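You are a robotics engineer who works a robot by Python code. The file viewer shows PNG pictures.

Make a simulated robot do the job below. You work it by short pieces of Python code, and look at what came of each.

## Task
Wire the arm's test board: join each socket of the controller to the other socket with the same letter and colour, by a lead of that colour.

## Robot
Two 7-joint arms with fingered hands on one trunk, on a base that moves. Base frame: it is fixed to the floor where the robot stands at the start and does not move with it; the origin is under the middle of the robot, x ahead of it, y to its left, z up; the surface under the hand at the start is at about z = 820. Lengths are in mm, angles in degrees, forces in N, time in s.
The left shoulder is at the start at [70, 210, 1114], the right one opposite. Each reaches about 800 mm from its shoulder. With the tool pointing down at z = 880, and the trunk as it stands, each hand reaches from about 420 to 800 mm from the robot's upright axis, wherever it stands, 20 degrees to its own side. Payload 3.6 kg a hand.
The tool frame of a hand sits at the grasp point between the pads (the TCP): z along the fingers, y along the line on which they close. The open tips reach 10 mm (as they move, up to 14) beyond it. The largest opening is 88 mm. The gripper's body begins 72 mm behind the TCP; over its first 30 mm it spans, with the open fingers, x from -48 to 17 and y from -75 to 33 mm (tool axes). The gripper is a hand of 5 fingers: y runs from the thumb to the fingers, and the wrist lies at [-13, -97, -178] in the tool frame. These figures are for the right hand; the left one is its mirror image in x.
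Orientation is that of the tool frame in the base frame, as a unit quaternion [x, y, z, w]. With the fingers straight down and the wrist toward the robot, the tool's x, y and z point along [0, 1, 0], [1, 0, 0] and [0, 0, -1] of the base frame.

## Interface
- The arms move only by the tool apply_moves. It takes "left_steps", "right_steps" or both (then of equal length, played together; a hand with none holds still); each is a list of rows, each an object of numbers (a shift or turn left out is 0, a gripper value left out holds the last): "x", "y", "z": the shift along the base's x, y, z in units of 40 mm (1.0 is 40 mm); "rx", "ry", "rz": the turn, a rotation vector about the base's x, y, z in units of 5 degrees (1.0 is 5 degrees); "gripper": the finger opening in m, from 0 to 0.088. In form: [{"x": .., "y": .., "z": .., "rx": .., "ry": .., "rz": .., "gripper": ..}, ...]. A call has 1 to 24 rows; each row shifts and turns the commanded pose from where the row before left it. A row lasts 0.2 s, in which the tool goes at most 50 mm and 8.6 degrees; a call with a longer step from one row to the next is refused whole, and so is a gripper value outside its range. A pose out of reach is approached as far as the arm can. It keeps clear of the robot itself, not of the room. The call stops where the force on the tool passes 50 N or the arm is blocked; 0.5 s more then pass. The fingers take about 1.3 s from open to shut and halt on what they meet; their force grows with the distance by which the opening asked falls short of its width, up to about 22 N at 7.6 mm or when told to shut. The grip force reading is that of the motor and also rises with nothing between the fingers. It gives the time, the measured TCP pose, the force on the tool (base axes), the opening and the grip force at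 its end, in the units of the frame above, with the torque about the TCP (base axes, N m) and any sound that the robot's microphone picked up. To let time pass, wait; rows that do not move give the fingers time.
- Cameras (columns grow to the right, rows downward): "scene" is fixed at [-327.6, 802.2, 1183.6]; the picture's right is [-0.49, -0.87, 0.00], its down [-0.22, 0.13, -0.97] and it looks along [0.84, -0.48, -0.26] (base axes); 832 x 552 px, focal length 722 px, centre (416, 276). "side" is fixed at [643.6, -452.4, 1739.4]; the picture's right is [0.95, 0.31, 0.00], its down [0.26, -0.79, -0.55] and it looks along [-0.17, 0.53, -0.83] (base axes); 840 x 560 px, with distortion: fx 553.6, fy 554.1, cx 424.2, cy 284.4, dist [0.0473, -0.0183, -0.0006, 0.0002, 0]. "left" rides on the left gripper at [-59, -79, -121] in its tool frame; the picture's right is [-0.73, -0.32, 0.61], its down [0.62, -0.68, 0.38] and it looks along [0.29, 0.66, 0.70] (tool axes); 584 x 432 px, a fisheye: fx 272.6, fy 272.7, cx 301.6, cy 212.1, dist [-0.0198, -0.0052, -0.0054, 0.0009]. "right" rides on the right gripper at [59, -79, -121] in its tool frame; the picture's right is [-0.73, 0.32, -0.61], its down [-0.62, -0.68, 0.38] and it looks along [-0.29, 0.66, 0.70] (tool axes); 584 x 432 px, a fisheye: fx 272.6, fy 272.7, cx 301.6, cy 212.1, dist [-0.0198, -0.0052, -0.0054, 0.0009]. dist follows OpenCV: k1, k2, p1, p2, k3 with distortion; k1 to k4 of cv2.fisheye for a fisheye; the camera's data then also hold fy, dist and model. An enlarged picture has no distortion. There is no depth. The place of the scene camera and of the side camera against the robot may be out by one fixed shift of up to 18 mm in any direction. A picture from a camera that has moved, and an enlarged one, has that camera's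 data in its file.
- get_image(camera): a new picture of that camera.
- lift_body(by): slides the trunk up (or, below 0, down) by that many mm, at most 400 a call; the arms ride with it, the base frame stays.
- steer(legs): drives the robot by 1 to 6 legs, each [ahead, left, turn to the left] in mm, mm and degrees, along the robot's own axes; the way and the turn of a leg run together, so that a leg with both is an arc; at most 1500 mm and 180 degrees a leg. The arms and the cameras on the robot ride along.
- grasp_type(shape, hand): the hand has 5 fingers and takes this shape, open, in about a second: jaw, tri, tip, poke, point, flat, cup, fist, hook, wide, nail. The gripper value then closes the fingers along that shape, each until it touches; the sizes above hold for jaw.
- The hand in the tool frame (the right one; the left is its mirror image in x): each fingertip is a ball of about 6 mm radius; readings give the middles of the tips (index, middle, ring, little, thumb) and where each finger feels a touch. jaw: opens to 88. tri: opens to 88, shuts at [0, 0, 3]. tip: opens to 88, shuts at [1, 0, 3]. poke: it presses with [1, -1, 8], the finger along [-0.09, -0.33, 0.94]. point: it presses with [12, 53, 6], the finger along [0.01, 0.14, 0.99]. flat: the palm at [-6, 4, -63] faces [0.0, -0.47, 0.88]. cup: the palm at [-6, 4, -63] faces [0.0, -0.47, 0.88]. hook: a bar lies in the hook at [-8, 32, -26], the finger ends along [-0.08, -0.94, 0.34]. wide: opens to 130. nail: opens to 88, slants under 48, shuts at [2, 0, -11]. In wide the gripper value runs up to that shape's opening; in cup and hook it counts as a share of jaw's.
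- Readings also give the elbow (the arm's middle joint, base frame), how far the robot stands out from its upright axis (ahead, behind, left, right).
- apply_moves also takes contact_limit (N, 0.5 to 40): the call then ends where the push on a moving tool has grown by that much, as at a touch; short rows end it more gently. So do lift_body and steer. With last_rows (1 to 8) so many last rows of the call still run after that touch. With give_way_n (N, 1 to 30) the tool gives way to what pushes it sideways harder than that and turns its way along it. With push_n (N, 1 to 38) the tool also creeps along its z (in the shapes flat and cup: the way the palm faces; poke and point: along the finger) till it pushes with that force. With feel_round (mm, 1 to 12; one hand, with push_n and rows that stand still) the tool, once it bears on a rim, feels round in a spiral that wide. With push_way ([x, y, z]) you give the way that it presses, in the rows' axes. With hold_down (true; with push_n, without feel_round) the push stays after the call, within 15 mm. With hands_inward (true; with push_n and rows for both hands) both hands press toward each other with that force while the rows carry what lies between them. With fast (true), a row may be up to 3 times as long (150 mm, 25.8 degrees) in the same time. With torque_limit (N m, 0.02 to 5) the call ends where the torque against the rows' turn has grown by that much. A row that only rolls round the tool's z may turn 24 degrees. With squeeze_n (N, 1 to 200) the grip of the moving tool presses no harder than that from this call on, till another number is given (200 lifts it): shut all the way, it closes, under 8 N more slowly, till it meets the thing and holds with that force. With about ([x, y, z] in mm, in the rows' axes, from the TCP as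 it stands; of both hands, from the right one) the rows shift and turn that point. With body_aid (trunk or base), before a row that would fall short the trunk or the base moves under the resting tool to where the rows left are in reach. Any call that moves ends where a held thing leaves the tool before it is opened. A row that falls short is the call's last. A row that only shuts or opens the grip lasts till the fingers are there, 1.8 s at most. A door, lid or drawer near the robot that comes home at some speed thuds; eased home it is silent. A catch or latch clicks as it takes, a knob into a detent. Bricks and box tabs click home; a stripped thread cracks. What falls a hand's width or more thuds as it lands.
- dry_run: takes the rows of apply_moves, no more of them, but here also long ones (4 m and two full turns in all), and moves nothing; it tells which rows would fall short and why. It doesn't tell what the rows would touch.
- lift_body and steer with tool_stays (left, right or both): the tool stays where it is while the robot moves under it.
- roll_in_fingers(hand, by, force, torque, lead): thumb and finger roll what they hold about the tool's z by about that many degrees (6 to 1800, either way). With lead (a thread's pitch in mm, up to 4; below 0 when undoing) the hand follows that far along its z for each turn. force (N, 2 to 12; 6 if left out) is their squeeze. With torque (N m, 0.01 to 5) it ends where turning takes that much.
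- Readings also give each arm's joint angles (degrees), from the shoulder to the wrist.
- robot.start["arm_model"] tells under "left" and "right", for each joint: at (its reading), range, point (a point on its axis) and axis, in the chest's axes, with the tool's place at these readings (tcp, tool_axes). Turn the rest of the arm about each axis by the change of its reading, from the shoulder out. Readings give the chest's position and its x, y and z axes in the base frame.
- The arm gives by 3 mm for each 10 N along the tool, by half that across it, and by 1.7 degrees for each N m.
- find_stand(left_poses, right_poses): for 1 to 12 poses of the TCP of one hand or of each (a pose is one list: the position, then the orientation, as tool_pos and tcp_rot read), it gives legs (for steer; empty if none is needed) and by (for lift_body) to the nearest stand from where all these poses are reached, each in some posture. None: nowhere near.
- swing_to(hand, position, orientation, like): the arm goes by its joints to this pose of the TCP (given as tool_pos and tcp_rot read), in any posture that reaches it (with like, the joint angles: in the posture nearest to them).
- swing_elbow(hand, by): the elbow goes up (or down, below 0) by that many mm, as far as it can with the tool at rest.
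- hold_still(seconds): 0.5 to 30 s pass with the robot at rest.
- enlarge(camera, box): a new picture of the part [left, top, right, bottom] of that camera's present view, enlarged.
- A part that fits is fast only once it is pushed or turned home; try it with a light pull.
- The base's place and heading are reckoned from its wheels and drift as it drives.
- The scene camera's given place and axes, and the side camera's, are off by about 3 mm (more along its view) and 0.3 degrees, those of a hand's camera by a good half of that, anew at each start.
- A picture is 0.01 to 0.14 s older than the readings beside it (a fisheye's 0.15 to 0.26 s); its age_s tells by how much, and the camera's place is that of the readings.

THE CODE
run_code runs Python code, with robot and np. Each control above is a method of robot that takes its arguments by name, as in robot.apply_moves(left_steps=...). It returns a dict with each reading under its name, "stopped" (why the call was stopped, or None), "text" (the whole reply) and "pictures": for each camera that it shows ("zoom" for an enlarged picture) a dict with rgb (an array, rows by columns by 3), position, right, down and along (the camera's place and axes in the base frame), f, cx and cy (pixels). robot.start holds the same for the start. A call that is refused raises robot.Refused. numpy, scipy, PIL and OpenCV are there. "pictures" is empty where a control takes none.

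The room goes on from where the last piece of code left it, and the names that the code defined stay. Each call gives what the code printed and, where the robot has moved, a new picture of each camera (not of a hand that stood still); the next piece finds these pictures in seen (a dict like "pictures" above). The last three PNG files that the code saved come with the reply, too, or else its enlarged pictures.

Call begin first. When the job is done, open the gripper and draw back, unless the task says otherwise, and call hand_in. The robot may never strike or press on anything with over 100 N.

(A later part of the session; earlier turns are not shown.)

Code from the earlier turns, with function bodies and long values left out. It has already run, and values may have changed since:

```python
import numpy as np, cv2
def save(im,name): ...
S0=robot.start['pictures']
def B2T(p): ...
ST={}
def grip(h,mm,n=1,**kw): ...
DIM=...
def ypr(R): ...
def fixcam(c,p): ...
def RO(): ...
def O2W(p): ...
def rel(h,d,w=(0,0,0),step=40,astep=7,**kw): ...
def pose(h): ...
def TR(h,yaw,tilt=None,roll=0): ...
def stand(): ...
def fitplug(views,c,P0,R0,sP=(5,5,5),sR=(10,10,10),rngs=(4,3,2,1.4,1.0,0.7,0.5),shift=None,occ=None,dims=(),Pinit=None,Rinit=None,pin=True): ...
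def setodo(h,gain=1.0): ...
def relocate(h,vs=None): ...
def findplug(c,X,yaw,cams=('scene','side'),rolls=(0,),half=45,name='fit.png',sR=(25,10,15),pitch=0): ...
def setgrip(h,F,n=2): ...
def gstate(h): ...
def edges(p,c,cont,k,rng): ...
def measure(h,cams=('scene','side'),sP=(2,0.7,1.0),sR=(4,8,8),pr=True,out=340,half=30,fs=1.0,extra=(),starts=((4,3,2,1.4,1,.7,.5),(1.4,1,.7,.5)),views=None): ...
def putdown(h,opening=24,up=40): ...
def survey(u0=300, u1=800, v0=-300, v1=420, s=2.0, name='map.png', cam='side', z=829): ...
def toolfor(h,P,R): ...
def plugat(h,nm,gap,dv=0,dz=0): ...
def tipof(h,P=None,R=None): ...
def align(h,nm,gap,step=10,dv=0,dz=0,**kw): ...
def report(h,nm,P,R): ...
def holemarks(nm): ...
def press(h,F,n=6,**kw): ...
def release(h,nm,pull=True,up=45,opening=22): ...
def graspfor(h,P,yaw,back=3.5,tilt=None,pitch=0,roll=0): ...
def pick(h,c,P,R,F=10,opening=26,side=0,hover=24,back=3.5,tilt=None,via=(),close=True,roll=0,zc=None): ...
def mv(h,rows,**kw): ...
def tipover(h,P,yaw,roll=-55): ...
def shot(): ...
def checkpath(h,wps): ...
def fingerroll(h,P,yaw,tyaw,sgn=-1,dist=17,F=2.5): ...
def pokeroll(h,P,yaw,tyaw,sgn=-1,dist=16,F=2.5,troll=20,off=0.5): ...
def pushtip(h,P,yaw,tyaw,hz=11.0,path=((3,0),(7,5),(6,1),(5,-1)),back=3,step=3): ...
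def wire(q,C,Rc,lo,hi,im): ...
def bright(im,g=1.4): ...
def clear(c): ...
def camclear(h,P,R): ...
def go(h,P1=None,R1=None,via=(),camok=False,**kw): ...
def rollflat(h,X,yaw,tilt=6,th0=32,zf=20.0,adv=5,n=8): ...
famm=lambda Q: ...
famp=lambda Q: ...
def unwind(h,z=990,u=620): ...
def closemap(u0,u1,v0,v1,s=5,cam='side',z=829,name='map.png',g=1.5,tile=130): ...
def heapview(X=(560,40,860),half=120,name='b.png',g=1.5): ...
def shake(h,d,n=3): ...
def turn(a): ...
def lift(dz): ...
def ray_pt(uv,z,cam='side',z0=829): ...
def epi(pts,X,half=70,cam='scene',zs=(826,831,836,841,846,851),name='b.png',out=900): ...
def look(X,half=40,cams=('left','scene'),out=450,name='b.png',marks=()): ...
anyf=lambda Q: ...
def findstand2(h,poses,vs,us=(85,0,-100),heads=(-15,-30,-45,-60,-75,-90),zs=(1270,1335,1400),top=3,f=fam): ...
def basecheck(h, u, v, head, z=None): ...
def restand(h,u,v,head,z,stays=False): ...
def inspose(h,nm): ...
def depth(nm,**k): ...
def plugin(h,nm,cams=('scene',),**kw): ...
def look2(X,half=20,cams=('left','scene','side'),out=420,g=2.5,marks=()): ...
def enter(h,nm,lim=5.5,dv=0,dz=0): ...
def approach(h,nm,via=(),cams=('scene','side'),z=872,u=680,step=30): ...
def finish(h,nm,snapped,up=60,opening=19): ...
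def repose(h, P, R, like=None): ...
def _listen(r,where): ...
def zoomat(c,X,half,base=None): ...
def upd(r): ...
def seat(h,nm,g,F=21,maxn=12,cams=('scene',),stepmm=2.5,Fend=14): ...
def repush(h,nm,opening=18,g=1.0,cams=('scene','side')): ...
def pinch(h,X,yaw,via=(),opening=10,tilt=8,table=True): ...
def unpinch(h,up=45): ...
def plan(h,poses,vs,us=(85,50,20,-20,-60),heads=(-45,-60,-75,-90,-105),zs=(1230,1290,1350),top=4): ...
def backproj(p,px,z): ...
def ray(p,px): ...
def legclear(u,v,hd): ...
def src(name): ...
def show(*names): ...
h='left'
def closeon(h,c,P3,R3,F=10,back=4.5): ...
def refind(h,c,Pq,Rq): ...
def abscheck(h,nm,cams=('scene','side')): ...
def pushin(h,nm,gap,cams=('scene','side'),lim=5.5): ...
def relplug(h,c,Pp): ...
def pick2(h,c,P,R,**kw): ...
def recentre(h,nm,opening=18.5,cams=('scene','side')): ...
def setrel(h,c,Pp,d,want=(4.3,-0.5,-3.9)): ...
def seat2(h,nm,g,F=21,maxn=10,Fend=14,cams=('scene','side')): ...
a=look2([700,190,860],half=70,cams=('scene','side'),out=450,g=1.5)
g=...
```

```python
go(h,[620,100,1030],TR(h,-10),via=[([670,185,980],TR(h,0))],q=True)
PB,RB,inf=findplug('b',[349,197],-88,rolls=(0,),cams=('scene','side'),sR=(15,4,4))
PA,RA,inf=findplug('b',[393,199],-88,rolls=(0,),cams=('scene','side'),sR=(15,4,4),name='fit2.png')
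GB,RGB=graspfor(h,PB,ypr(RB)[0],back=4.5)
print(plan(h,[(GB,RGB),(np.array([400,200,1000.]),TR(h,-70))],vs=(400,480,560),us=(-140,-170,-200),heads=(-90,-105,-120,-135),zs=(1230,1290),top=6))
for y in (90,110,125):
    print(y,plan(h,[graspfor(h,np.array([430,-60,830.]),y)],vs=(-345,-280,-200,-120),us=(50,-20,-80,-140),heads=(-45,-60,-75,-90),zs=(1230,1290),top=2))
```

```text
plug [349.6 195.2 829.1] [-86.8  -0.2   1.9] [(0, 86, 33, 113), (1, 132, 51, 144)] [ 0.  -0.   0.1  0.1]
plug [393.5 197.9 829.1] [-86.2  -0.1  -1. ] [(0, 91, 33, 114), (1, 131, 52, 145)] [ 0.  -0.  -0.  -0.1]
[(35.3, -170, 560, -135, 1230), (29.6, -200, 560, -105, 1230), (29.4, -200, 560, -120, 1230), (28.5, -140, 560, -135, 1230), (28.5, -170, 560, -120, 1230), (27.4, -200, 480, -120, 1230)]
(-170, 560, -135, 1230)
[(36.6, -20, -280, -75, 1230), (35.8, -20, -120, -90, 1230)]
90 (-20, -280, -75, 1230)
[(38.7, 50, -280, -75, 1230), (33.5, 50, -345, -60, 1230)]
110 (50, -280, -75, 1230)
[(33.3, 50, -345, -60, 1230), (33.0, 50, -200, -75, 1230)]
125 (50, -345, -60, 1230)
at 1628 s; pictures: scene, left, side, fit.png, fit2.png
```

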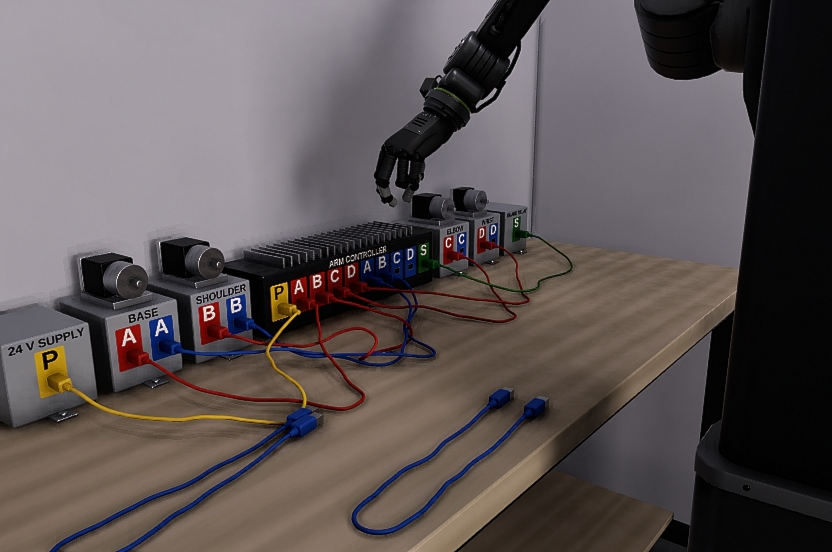

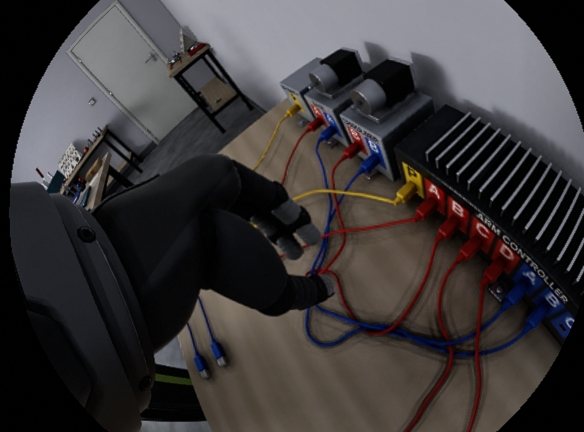

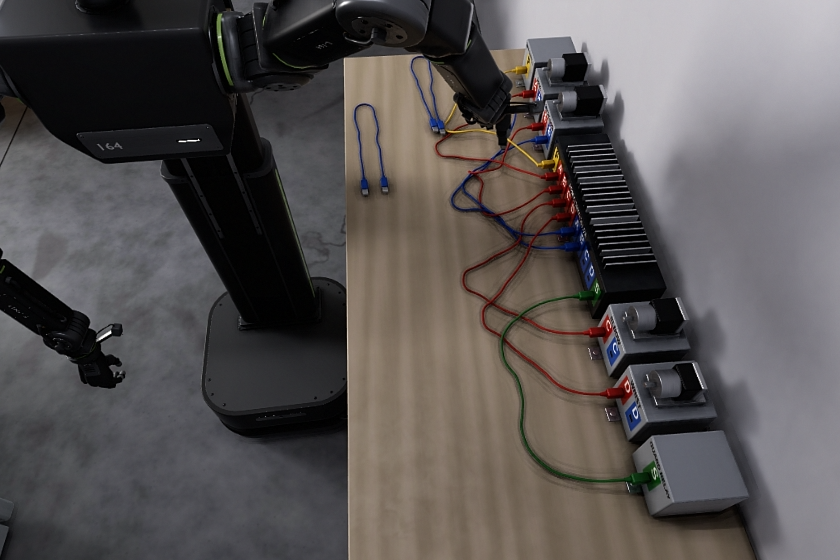

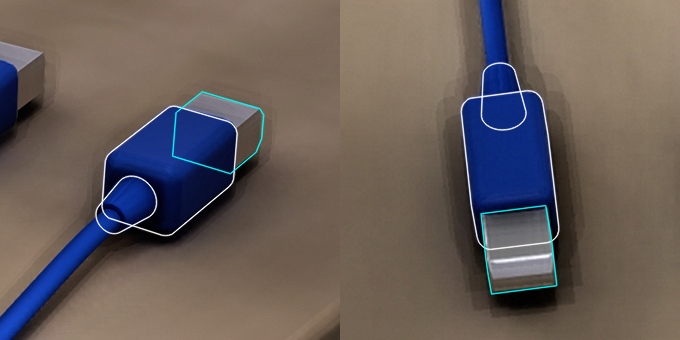

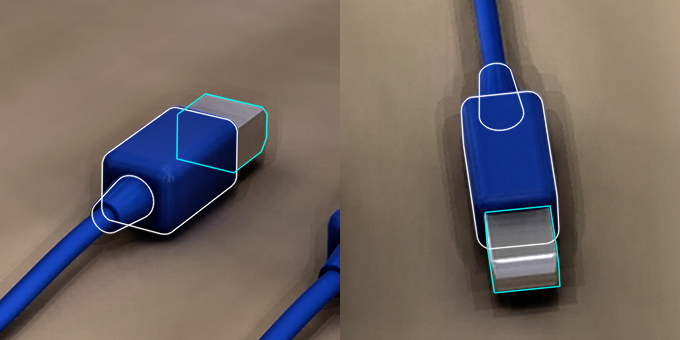

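```python
print({k:v for k,v in ST.items() if 'stand' in k or 'out' in k or 'elbow' in k})
p=fixcam('side',S0['side']); 
def floorpt(px,py,z=0):
    d=p['along']+p['right']*(px-p['cx'])/p['f']+p['down']*(py-p['cy'])/p['f']; t=(z-p['position'][2])/d[2]; return B2T(p['position']+t*d)
print(floorpt(224,128).round(), floorpt(236,45).round())
print(pose('right')[0].round(), np.round(stand()))
print(plan(h,[(GB,RGB),(np.array([400,200,1000.]),TR(h,-70))],vs=(420,460,500),us=(-195,),heads=(-105,-112,-120),zs=(1230,),top=9))
```

```text
{'left_elbow': [435.7, 48.6, 1424.0], 'right_elbow': [-297.3, -135.4, 993.2], 'stands out': [337.0, 267.0, 601.0, 446.0], "right joints allow a turn about the tool's z of": [90.0, -40.0], "left joints allow a turn about the tool's z of": [150.0, -290.0], 'left hand out of reach, approached as far as the arm can': 'row 1 (row 1: joint 1, 5 at its end (1 is at the shoulder); short by 14.0 mm and 1.0 degrees)'}
[-341. 1407.    0.] [-351. 2052.    0.]
[-269.  -46.  509.] [  43.  135.  -88. 1244.]
[(27.8, -195, 500, -120, 1230), (25.1, -195, 500, -112, 1230), (25.0, -195, 460, -120, 1230), (24.1, -195, 500, -105, 1230), (23.3, -195, 420, -120, 1230), (21.8, -195, 460, -112, 1230), (20.1, -195, 460, -105, 1230), (19.4, -195, 420, -112, 1230), (17.1, -195, 420, -105, 1230)]
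(-195, 500, -120, 1230)
at 1628 s; pictures: none, as the robot has not moved
```

```python
restand(h,-190,500,-120,1232)
grip(h,24)
go(h,GB+[0,0,45],RGB,via=[([350,200,950],TR(h,-70))],q=True)
P2,R2=refind(h,'b',PB+[0,0,1.4],RB)
print(np.round(ST['left_joint angles']))
```

```text
drive None [-185.8  490.6 -120.2]
stand [-186.  491. -120. 1244.] hand [ 283.  155. 1031.]
refind [ 4.1 -7.9  0.3] [-86.6  -0.8  -1.6] [(0, 125, 57, 135)]
[ 95.  56. 129. 118. -19. -51. -86.]
at 1635 s; pictures: scene, right, left, side, b.png
```

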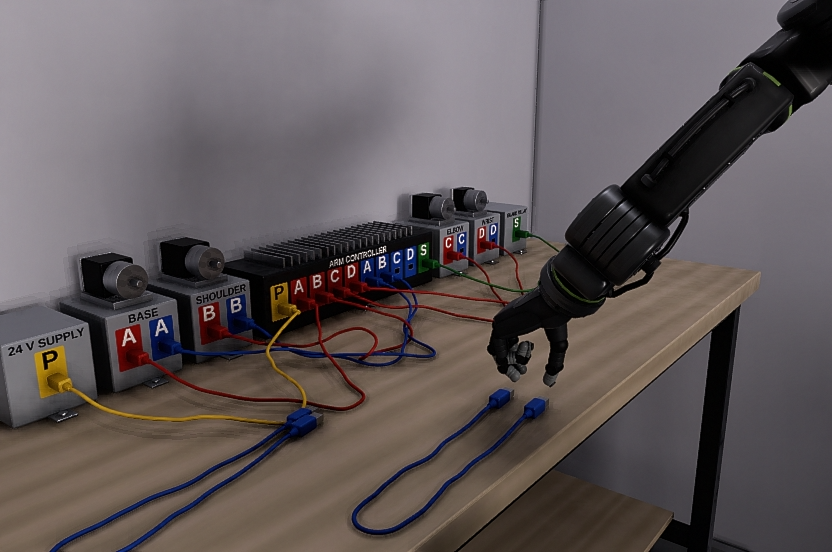

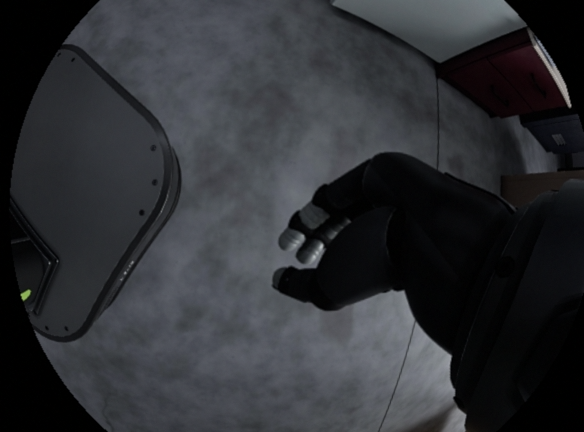

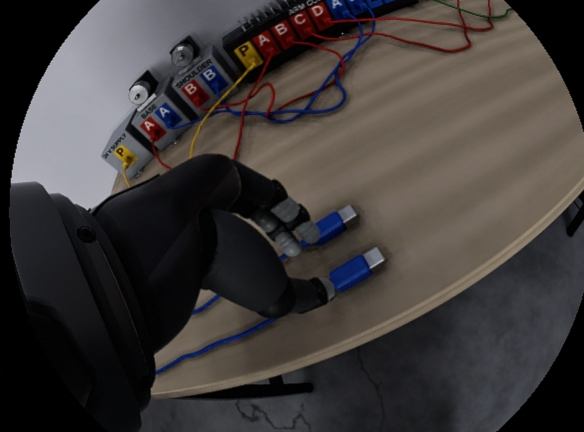

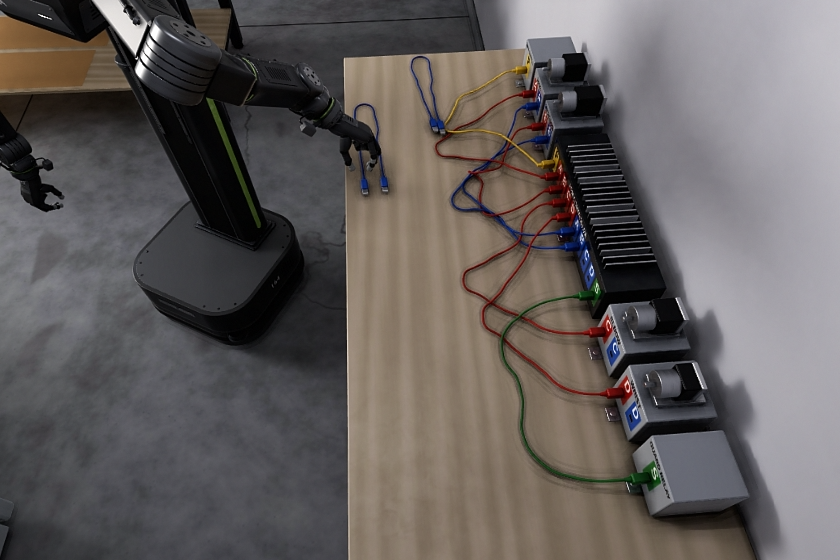

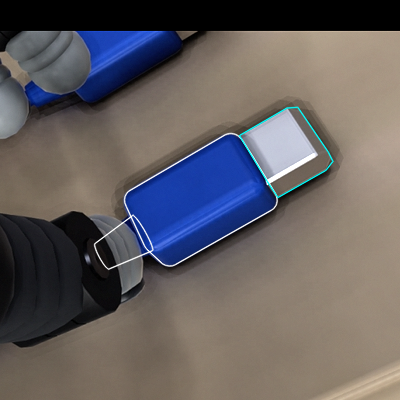

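```python
pick2(h,'b',P2,R2,F=10,opening=24,back=4.5,side=-1)
P,R=pose(h); rel(h,[0,0,25],step=8)
go(h,[410,190,1190],TR(h,-55),via=[([365,200,930],R),([395,210,1060],TR(h,-70))],step=18,q=True)
gstate(h); print(np.round(ST['left_joint angles']))
```

```text
hover fit [1.2 0.4 0.1] [-87.   -0.1  -2.8] [(0, 94, 57, 125)]
STOPPED: stopped in row 8 (left hand): touch
touch z 836.6 ['left_touch: [-, [10.5, 15.6, 9.5], -, -, -]']
low fit [-0.9 -0.6  0.6] [(0, 115, 56, 135)]
t 1641.7 w 7.5 F 9.5 [[-8.5, 10.8, 4.1], [7.8, 11.9, 3.2], [0.6, -10.5, 2.6]] ['[[-7.0, 6.7, 4.2], [7.6, 7.8, 2.6], -, -, [0.0, -8.4, 2.6]]']
t 1647.4 w 7.2 F 9.9 [[-8.5, 10.8, 4.1], [8.0, 12.5, 2.7], [0.3, -12.1, 3.1]] ['[[-6.9, 7.4, 3.6], [8.1, 7.6, 3.0], -, -, [-0.4, -7.5, 2.8]]']
[ 114.   37.   67.  110. -102.  -53.    6.]
at 1648 s; pictures: scene, left, side, fit.png
```

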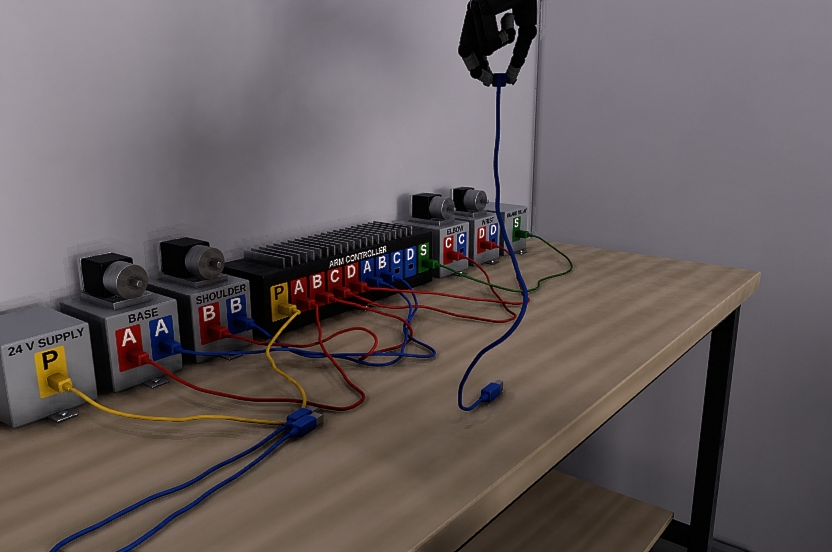

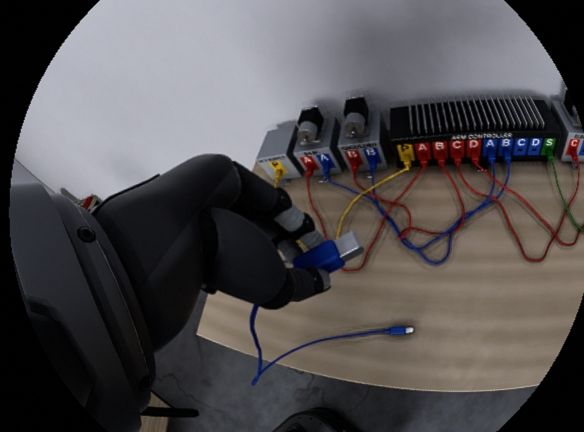

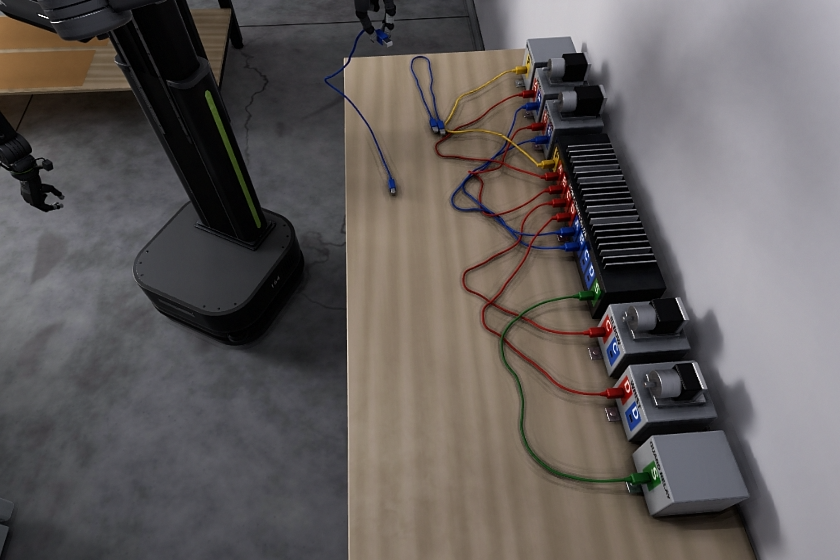

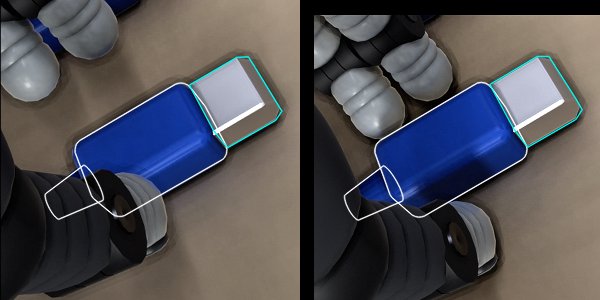

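```python
go(h,[420,160,1190],TR(h,-35),step=20,q=True)
restand(h,-165,190,-92,1240,stays=True)
print(np.round(ST['left_joint angles'])); gstate(h)
restand(h,-160,-60,-92,1240)
m=closemap(320,560,-150,300,s=2)
```

```text
drive None [-160.4  197.1  -92.6]
stand [-160.  197.  -93. 1245.] hand [ 420.  166. 1190.]
[110.  23.  66. 131. -94. -56. -13.]
t 1660.0 w 7.8 F 9.9 [[-8.5, 10.8, 4.1], [6.2, 12.1, 3.6], [0.3, -12.1, 3.1]] ['[[-6.6, 6.6, 4.1], [7.7, 7.8, 2.9], -, -, [-0.6, -8.0, 3.5]]']
drive None [-165.   -55.4  -92.6]
stand [-165.  -55.  -93. 1245.] hand [ 419.  -88. 1190.]
at 1664 s; pictures: scene, right, left, side, map.png
```

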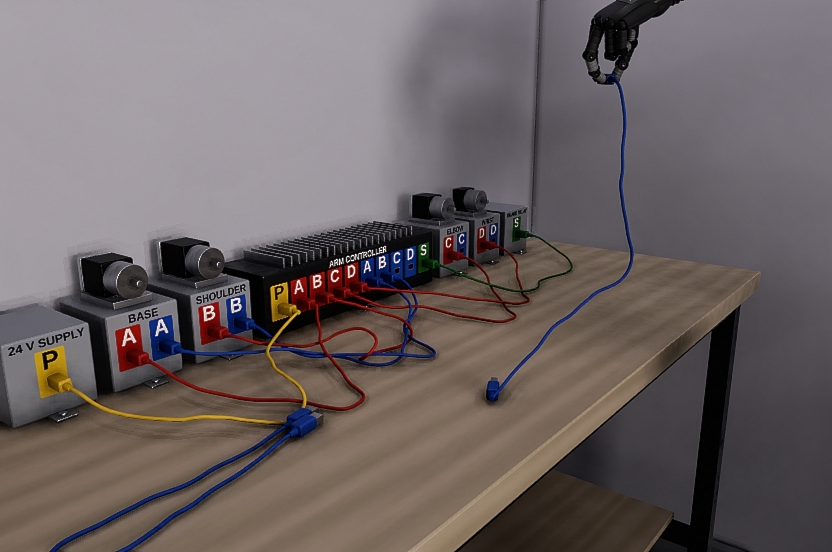

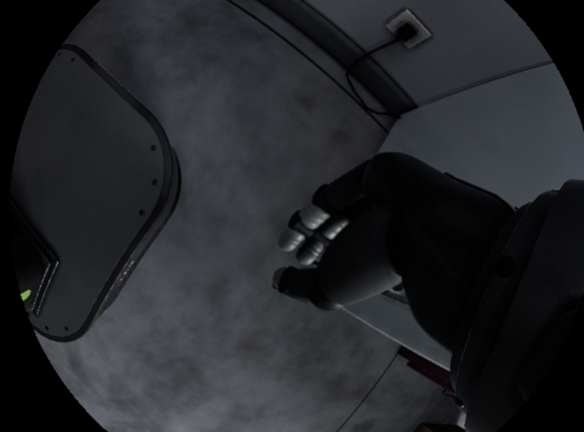

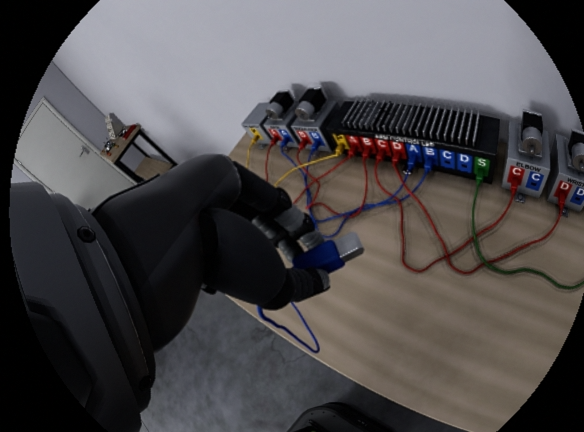

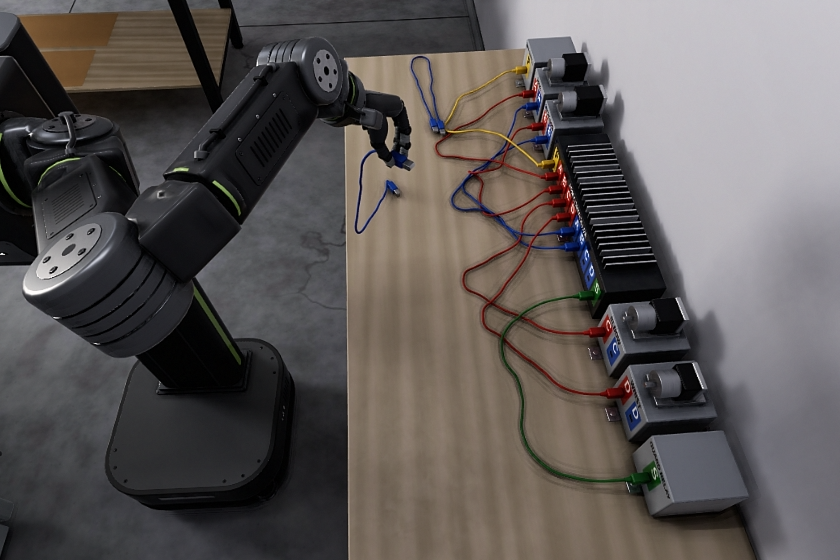

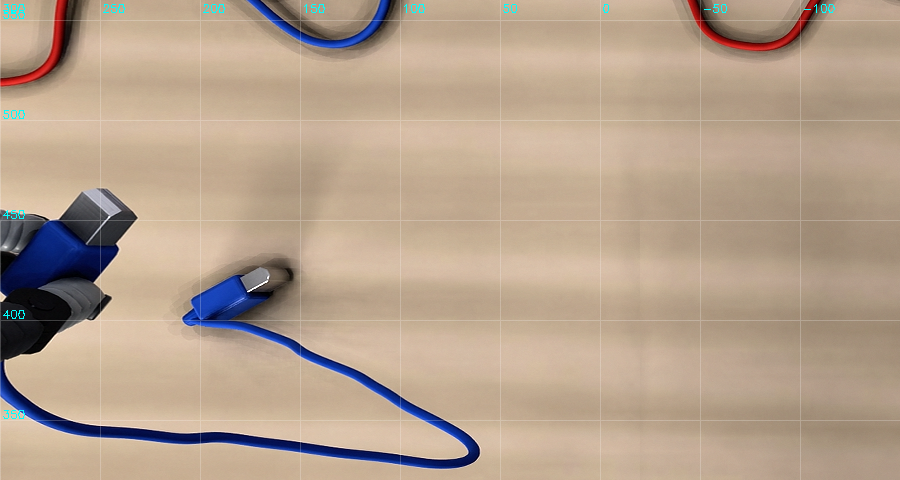

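```python
restand(h,-150,-320,-92,1240)
gstate(h)
a=look2([410,-40,835],half=110,cams=('scene','side'),out=520,g=1.4); save(a,'b.png')
```

```text
drive None [-149.1 -315.6  -92.7]
stand [-149. -316.  -93. 1246.] hand [ 432. -351. 1190.]
t 1666.3 w 7.8 F 9.9 [[-8.5, 10.8, 4.1], [6.2, 12.1, 3.6], [0.3, -12.1, 3.1]] ['[[-7.0, 6.5, 4.3], [7.8, 8.0, 3.0], -, -, [-0.2, -7.3, 2.8]]']
at 1666 s; pictures: scene, right, left, side, b.png
```

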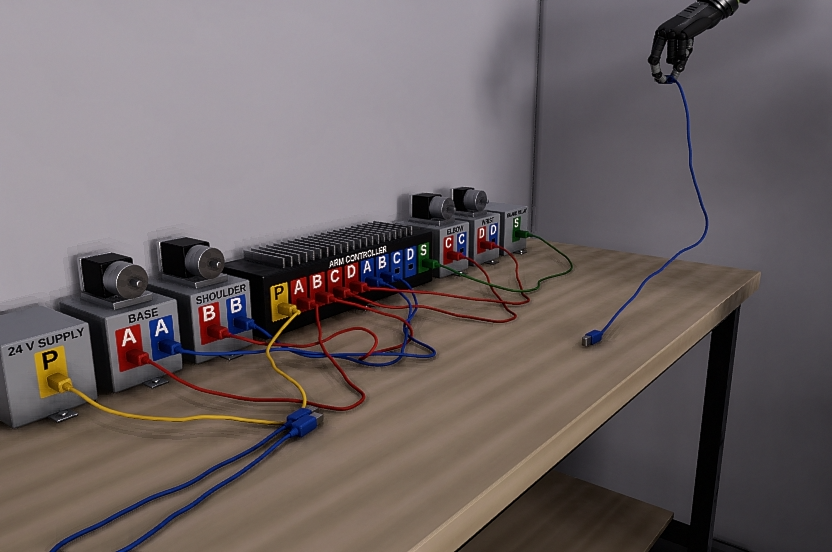

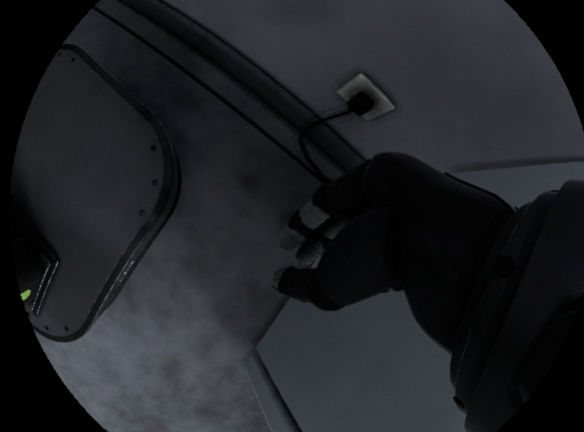

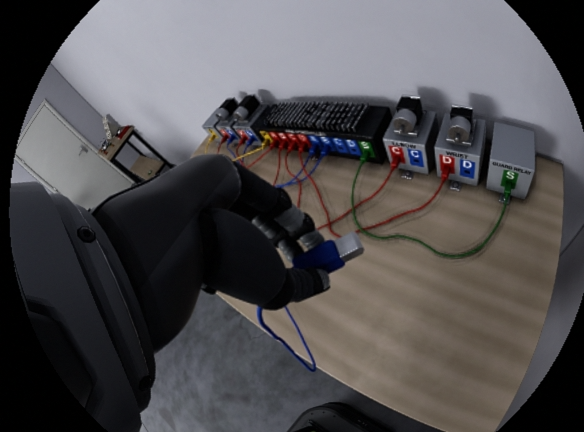

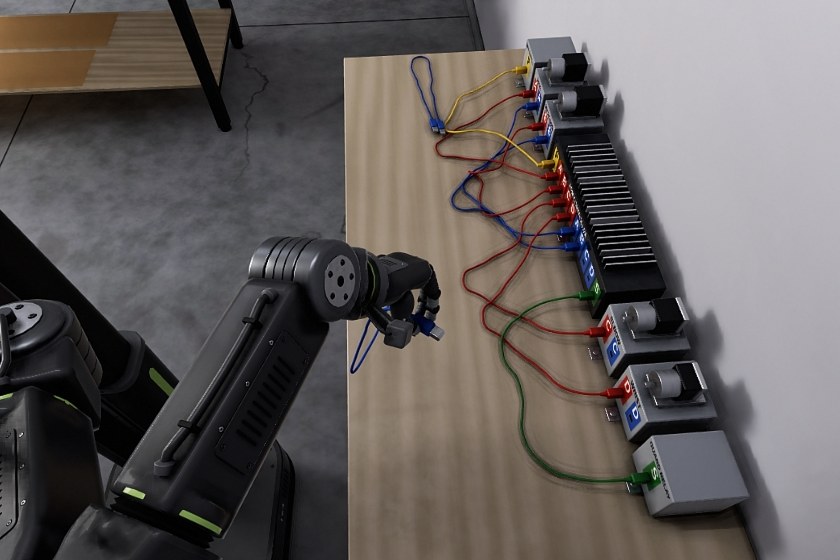

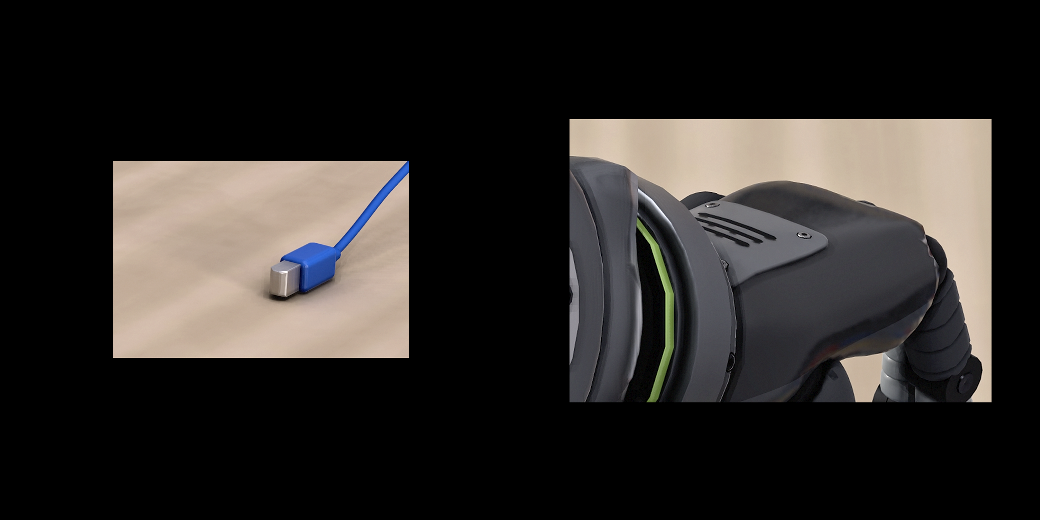

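```python
go(h,[450,-365,1150],TR(h,-20),step=20,q=True)
restand(h,45,-335,-90,1236)
go(h,[665,-385,935],TR(h,0),via=[([655,-385,1040],TR(h,-8))],step=16,q=True)
gstate(h); relocate(h); print(np.round(ST['left_joint angles']),np.round(stand()))
a=look2([410,-60,835],half=90,cams=('scene','side'),out=520,g=1.4); save(a,'b.png')
```

```text
drive None [  32.2 -332.6  -89.9]
stand [  32. -333.  -90. 1240.] hand [ 637. -358. 1150.]
t 1673.8 w 7.8 F 10.1 [[-8.5, 10.8, 4.1], [6.2, 12.1, 3.6], [0.3, -12.1, 3.1]] ['[[-7.3, 6.8, 3.6], [7.6, 9.0, 2.8], -, -, [0.2, -7.5, 2.6]]']
locate [ 2.09 -9.98  0.13  0.    0.1   0.05] {'n': 107, 'tot': 202, 'med': 0.032, 'labs': ['dCb', 'dCr', 'dDb', 'dDr', 'dS'], 'sd': array([0.12, 0.2 , 0.25, 0.12, 0.1 , 0.04])}
[ 77.  24. 110. 108. -98. -47.  60.] [  34. -343.  -90. 1238.]
at 1674 s; pictures: scene, right, left, side, b.png
```

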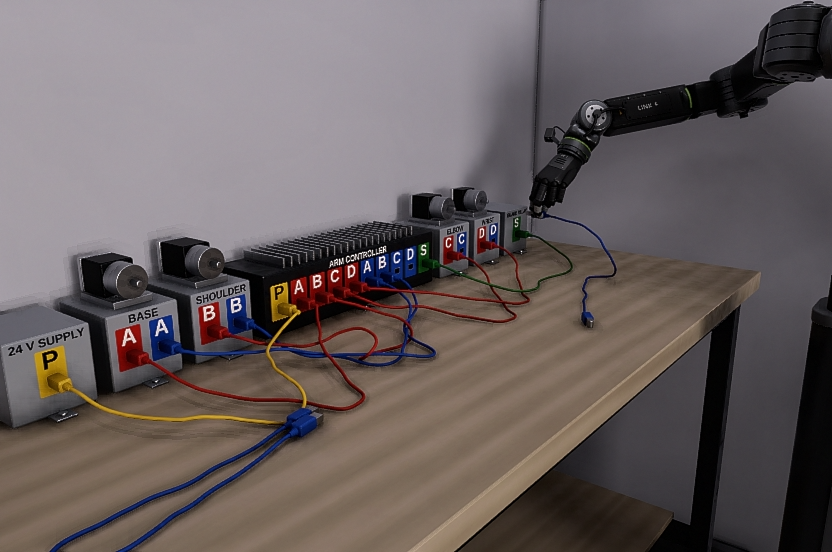

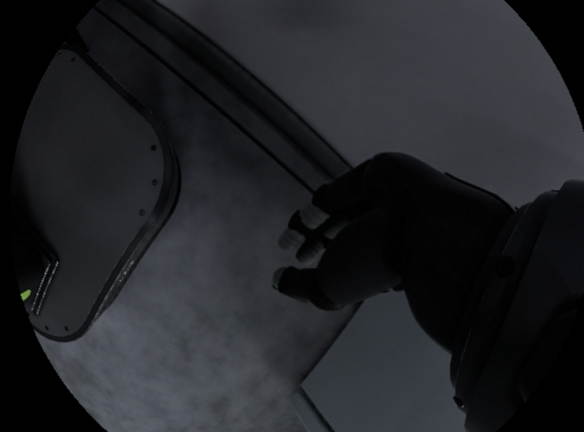

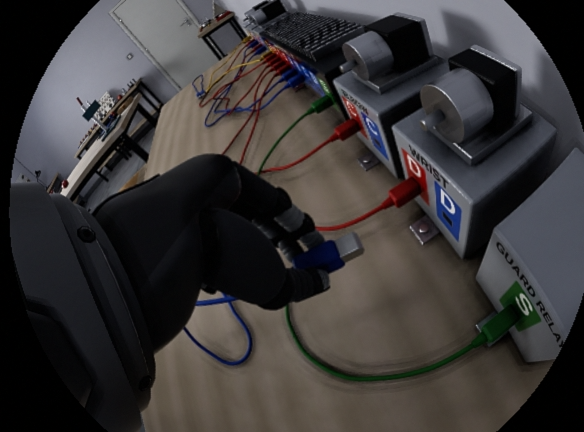

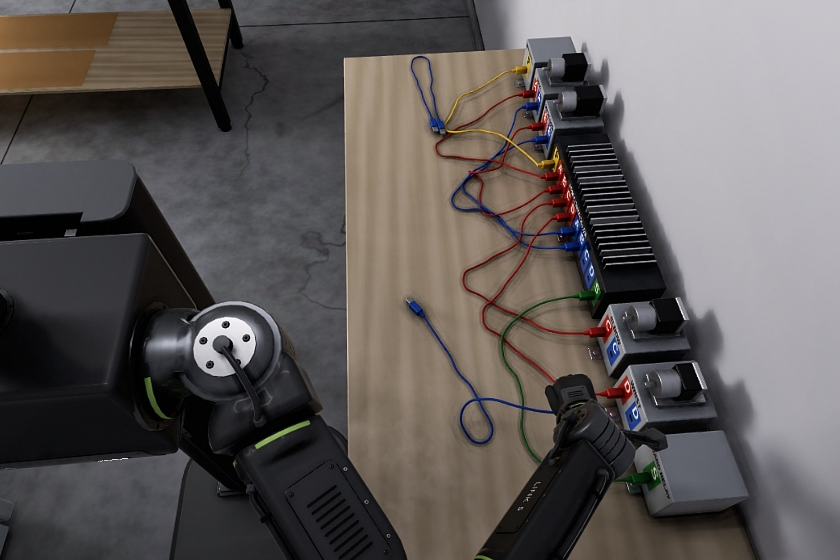

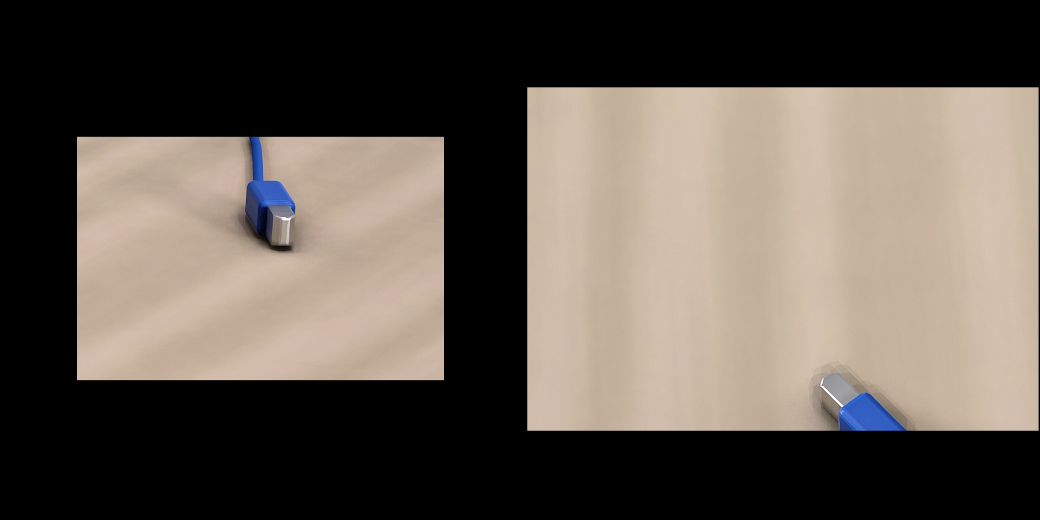

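```python
el=lambda: O2W(np.array(ST['left_elbow'])) if callable(O2W) else None
try: print('elbow',np.round(B2T(np.array(ST['left_elbow']))))
except Exception as e: print(e)
approach(h,'dDb',z=874,step=10,cams=('scene',))
print('elbow',np.round(B2T(np.array(ST['left_elbow']))))
```

```text
elbow [ 389. -677. 1163.]
locate [-0.9  -0.76  0.24 -0.08 -0.01  0.07] {'n': 134, 'tot': 195, 'med': 0.04, 'labs': ['dCb', 'dCr', 'dDb', 'dDr', 'dS'], 'sd': array([0.05, 0.11, 0.15, 0.09, 0.09, 0.04])}
held [ 682.9 -387.2  867.8] [-6.5  0.9 -3.5] | in hand [ 4.   0.1 -6.4] [-6.6  0.8 -3.3] [(0, 99, 56, 119), (1, 73, 32, 139)] sd [0.1 0.4 0.5 1.1 0.2 0.3] [ 0.4 -0.6]
locate [ 0.72  0.58 -0.89 -0.03 -0.09  0.02] {'n': 45, 'tot': 150, 'med': 0.055, 'labs': ['dCb', 'dCr', 'dDb', 'dDr'], 'sd': array([0.31, 1.19, 1.52, 0.24, 0.17, 0.1 ])}
held [ 710.6 -386.5  863.4] [ 0.5 -0.8  1.9] | in hand [ 4.  -0.  -6.1] [-6.1 -0.2 -1.4] [(0, 79, 38, 120), (1, 69, 25, 143)] sd [0.1 0.3 0.5 0.9 0.2 0.3] [ 0.2 -0.4]
   tip - socket [-31.25   0.42  -0.97] ypr [ 0.5 -0.8  1.9]
q [  63   30  117   86 -105  -52   83] F [ 0.4 -0.4  0. ]
elbow [ 415. -641. 1110.]
at 1677 s; pictures: scene, left, side, appr.png
```

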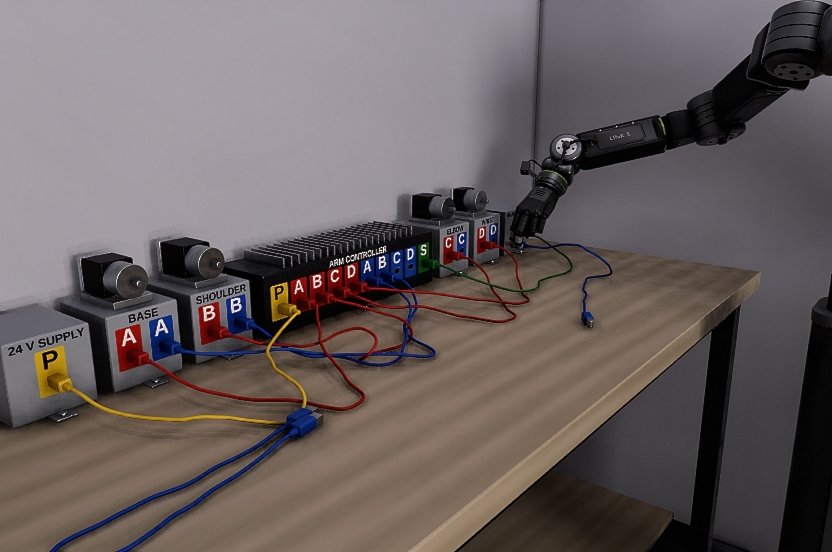

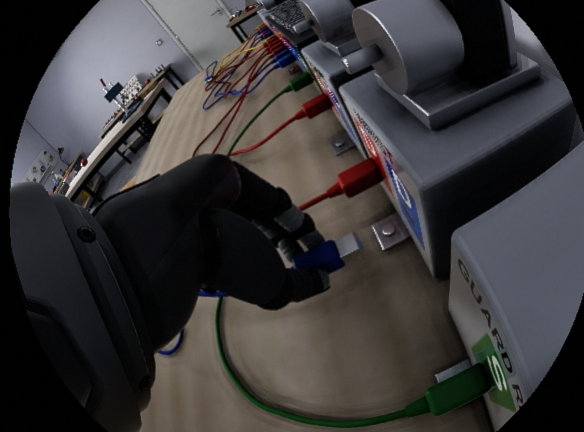

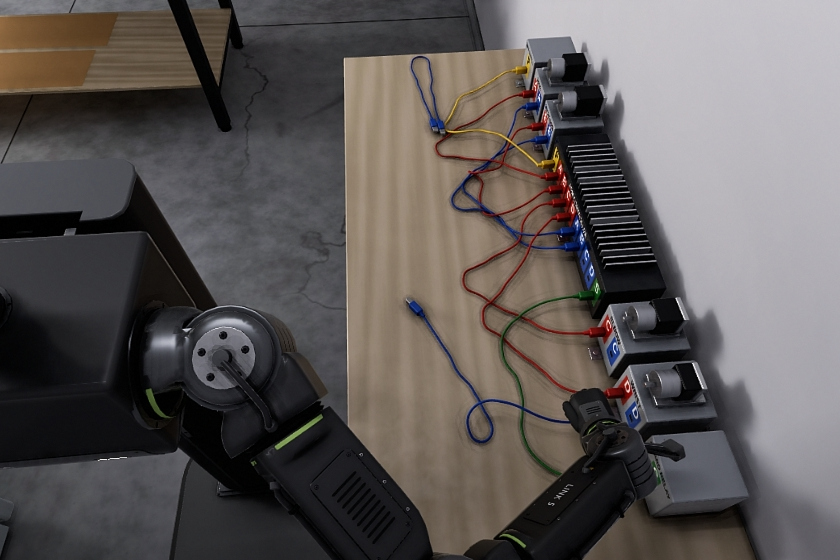

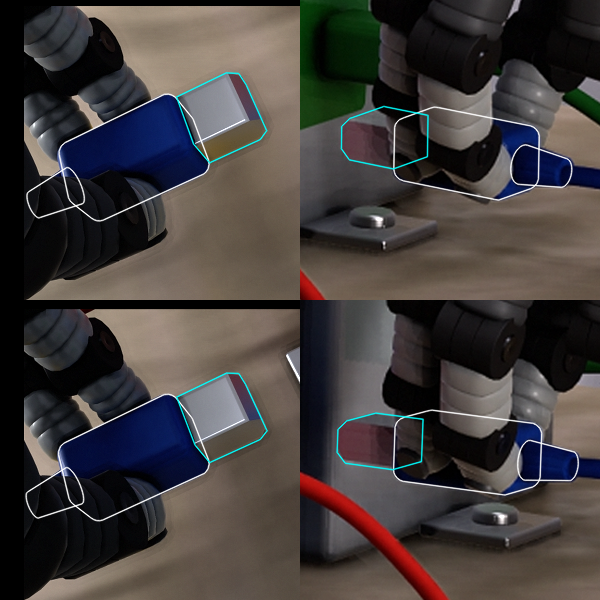

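```python
g=enter(h,'dDb'); print()
if g<DIM['b']['Lp']-2:
    g,sn=seat(h,'dDb',g,cams=('scene',)); print(g,sn)
    if sn: finish(h,'dDb',sn)
print('elbow',np.round(B2T(np.array(ST['left_elbow']))))
```

```text
tip - socket [-3.04 -0.01  0.21] ypr [-0.1  0.5  1.8]
STOPPED: stopped in row 19 (left hand): touch
moved [10.1  0.1  1.3] F [-4.3 -0.5 -0.6]
dDb gap 5.99 off [ 0.1 -0.2] [-0.1  1.3 -0.7] [(0, 28, 0, 86)]  
dDb gap 4.93 off [-0.1  0.4] [ 0.4 -1.1 -0.4] [(0, 30, 0, 88)]     F [-7.9  0.4  0.4] tcp u 746.7
dDb gap 4.1 off [-0.1  0.6] [ 0.6 -2.1 -0.3] [(0, 37, 0, 88)]     F [-11.    0.8  -0.7] tcp u 748.6
dDb gap 4.38 off [-0.1  0.3] [ 0.5 -0.8 -0.6] [(0, 28, 0, 88)]     F [-12.6  -0.8   0.6] tcp u 750.7
  >> heard: snap
dDb gap 0.48 off [-0.   0.2] [ 0.4 -0.6 -0.4] [(0, 27, 0, 88)]     F [-8.6 -0.6  0.5] tcp u 752.3
dDb gap 0.26 off [-0.   0.1] [ 0.4 -0.6 -0.3] [(0, 32, 0, 88)]     F [-13.5   0.7  -0.5] tcp u 754.5
dDb gap 0.25 off [-0.   0.2] [ 0.4 -0.6 -0.5] [(0, 33, 0, 87)]     F [-12.8  -0.2   0.2] tcp u 755.8
dDb gap 0.3 off [-0.1  0.3] [ 0.4 -0.6 -0.5] [(0, 36, 0, 87)]     F [-13.1  -1.6  -0.5] tcp u 756.9
dDb gap 0.26 off [-0.1  0.3] [ 0.5 -0.6 -0.7] [(0, 39, 0, 88)]     F [-15.9   1.1   0.3] tcp u 758.1
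0.26219066776616273 True
dDb gap 0.61 off [-0.1  0.2] [ 0.1  0.1 -1.2] [(0, 58, 0, 86)]
elbow [ 408. -655. 1143.]
at 1700 s; pictures: scene, left, side, held.png, seat.png, done.png
```

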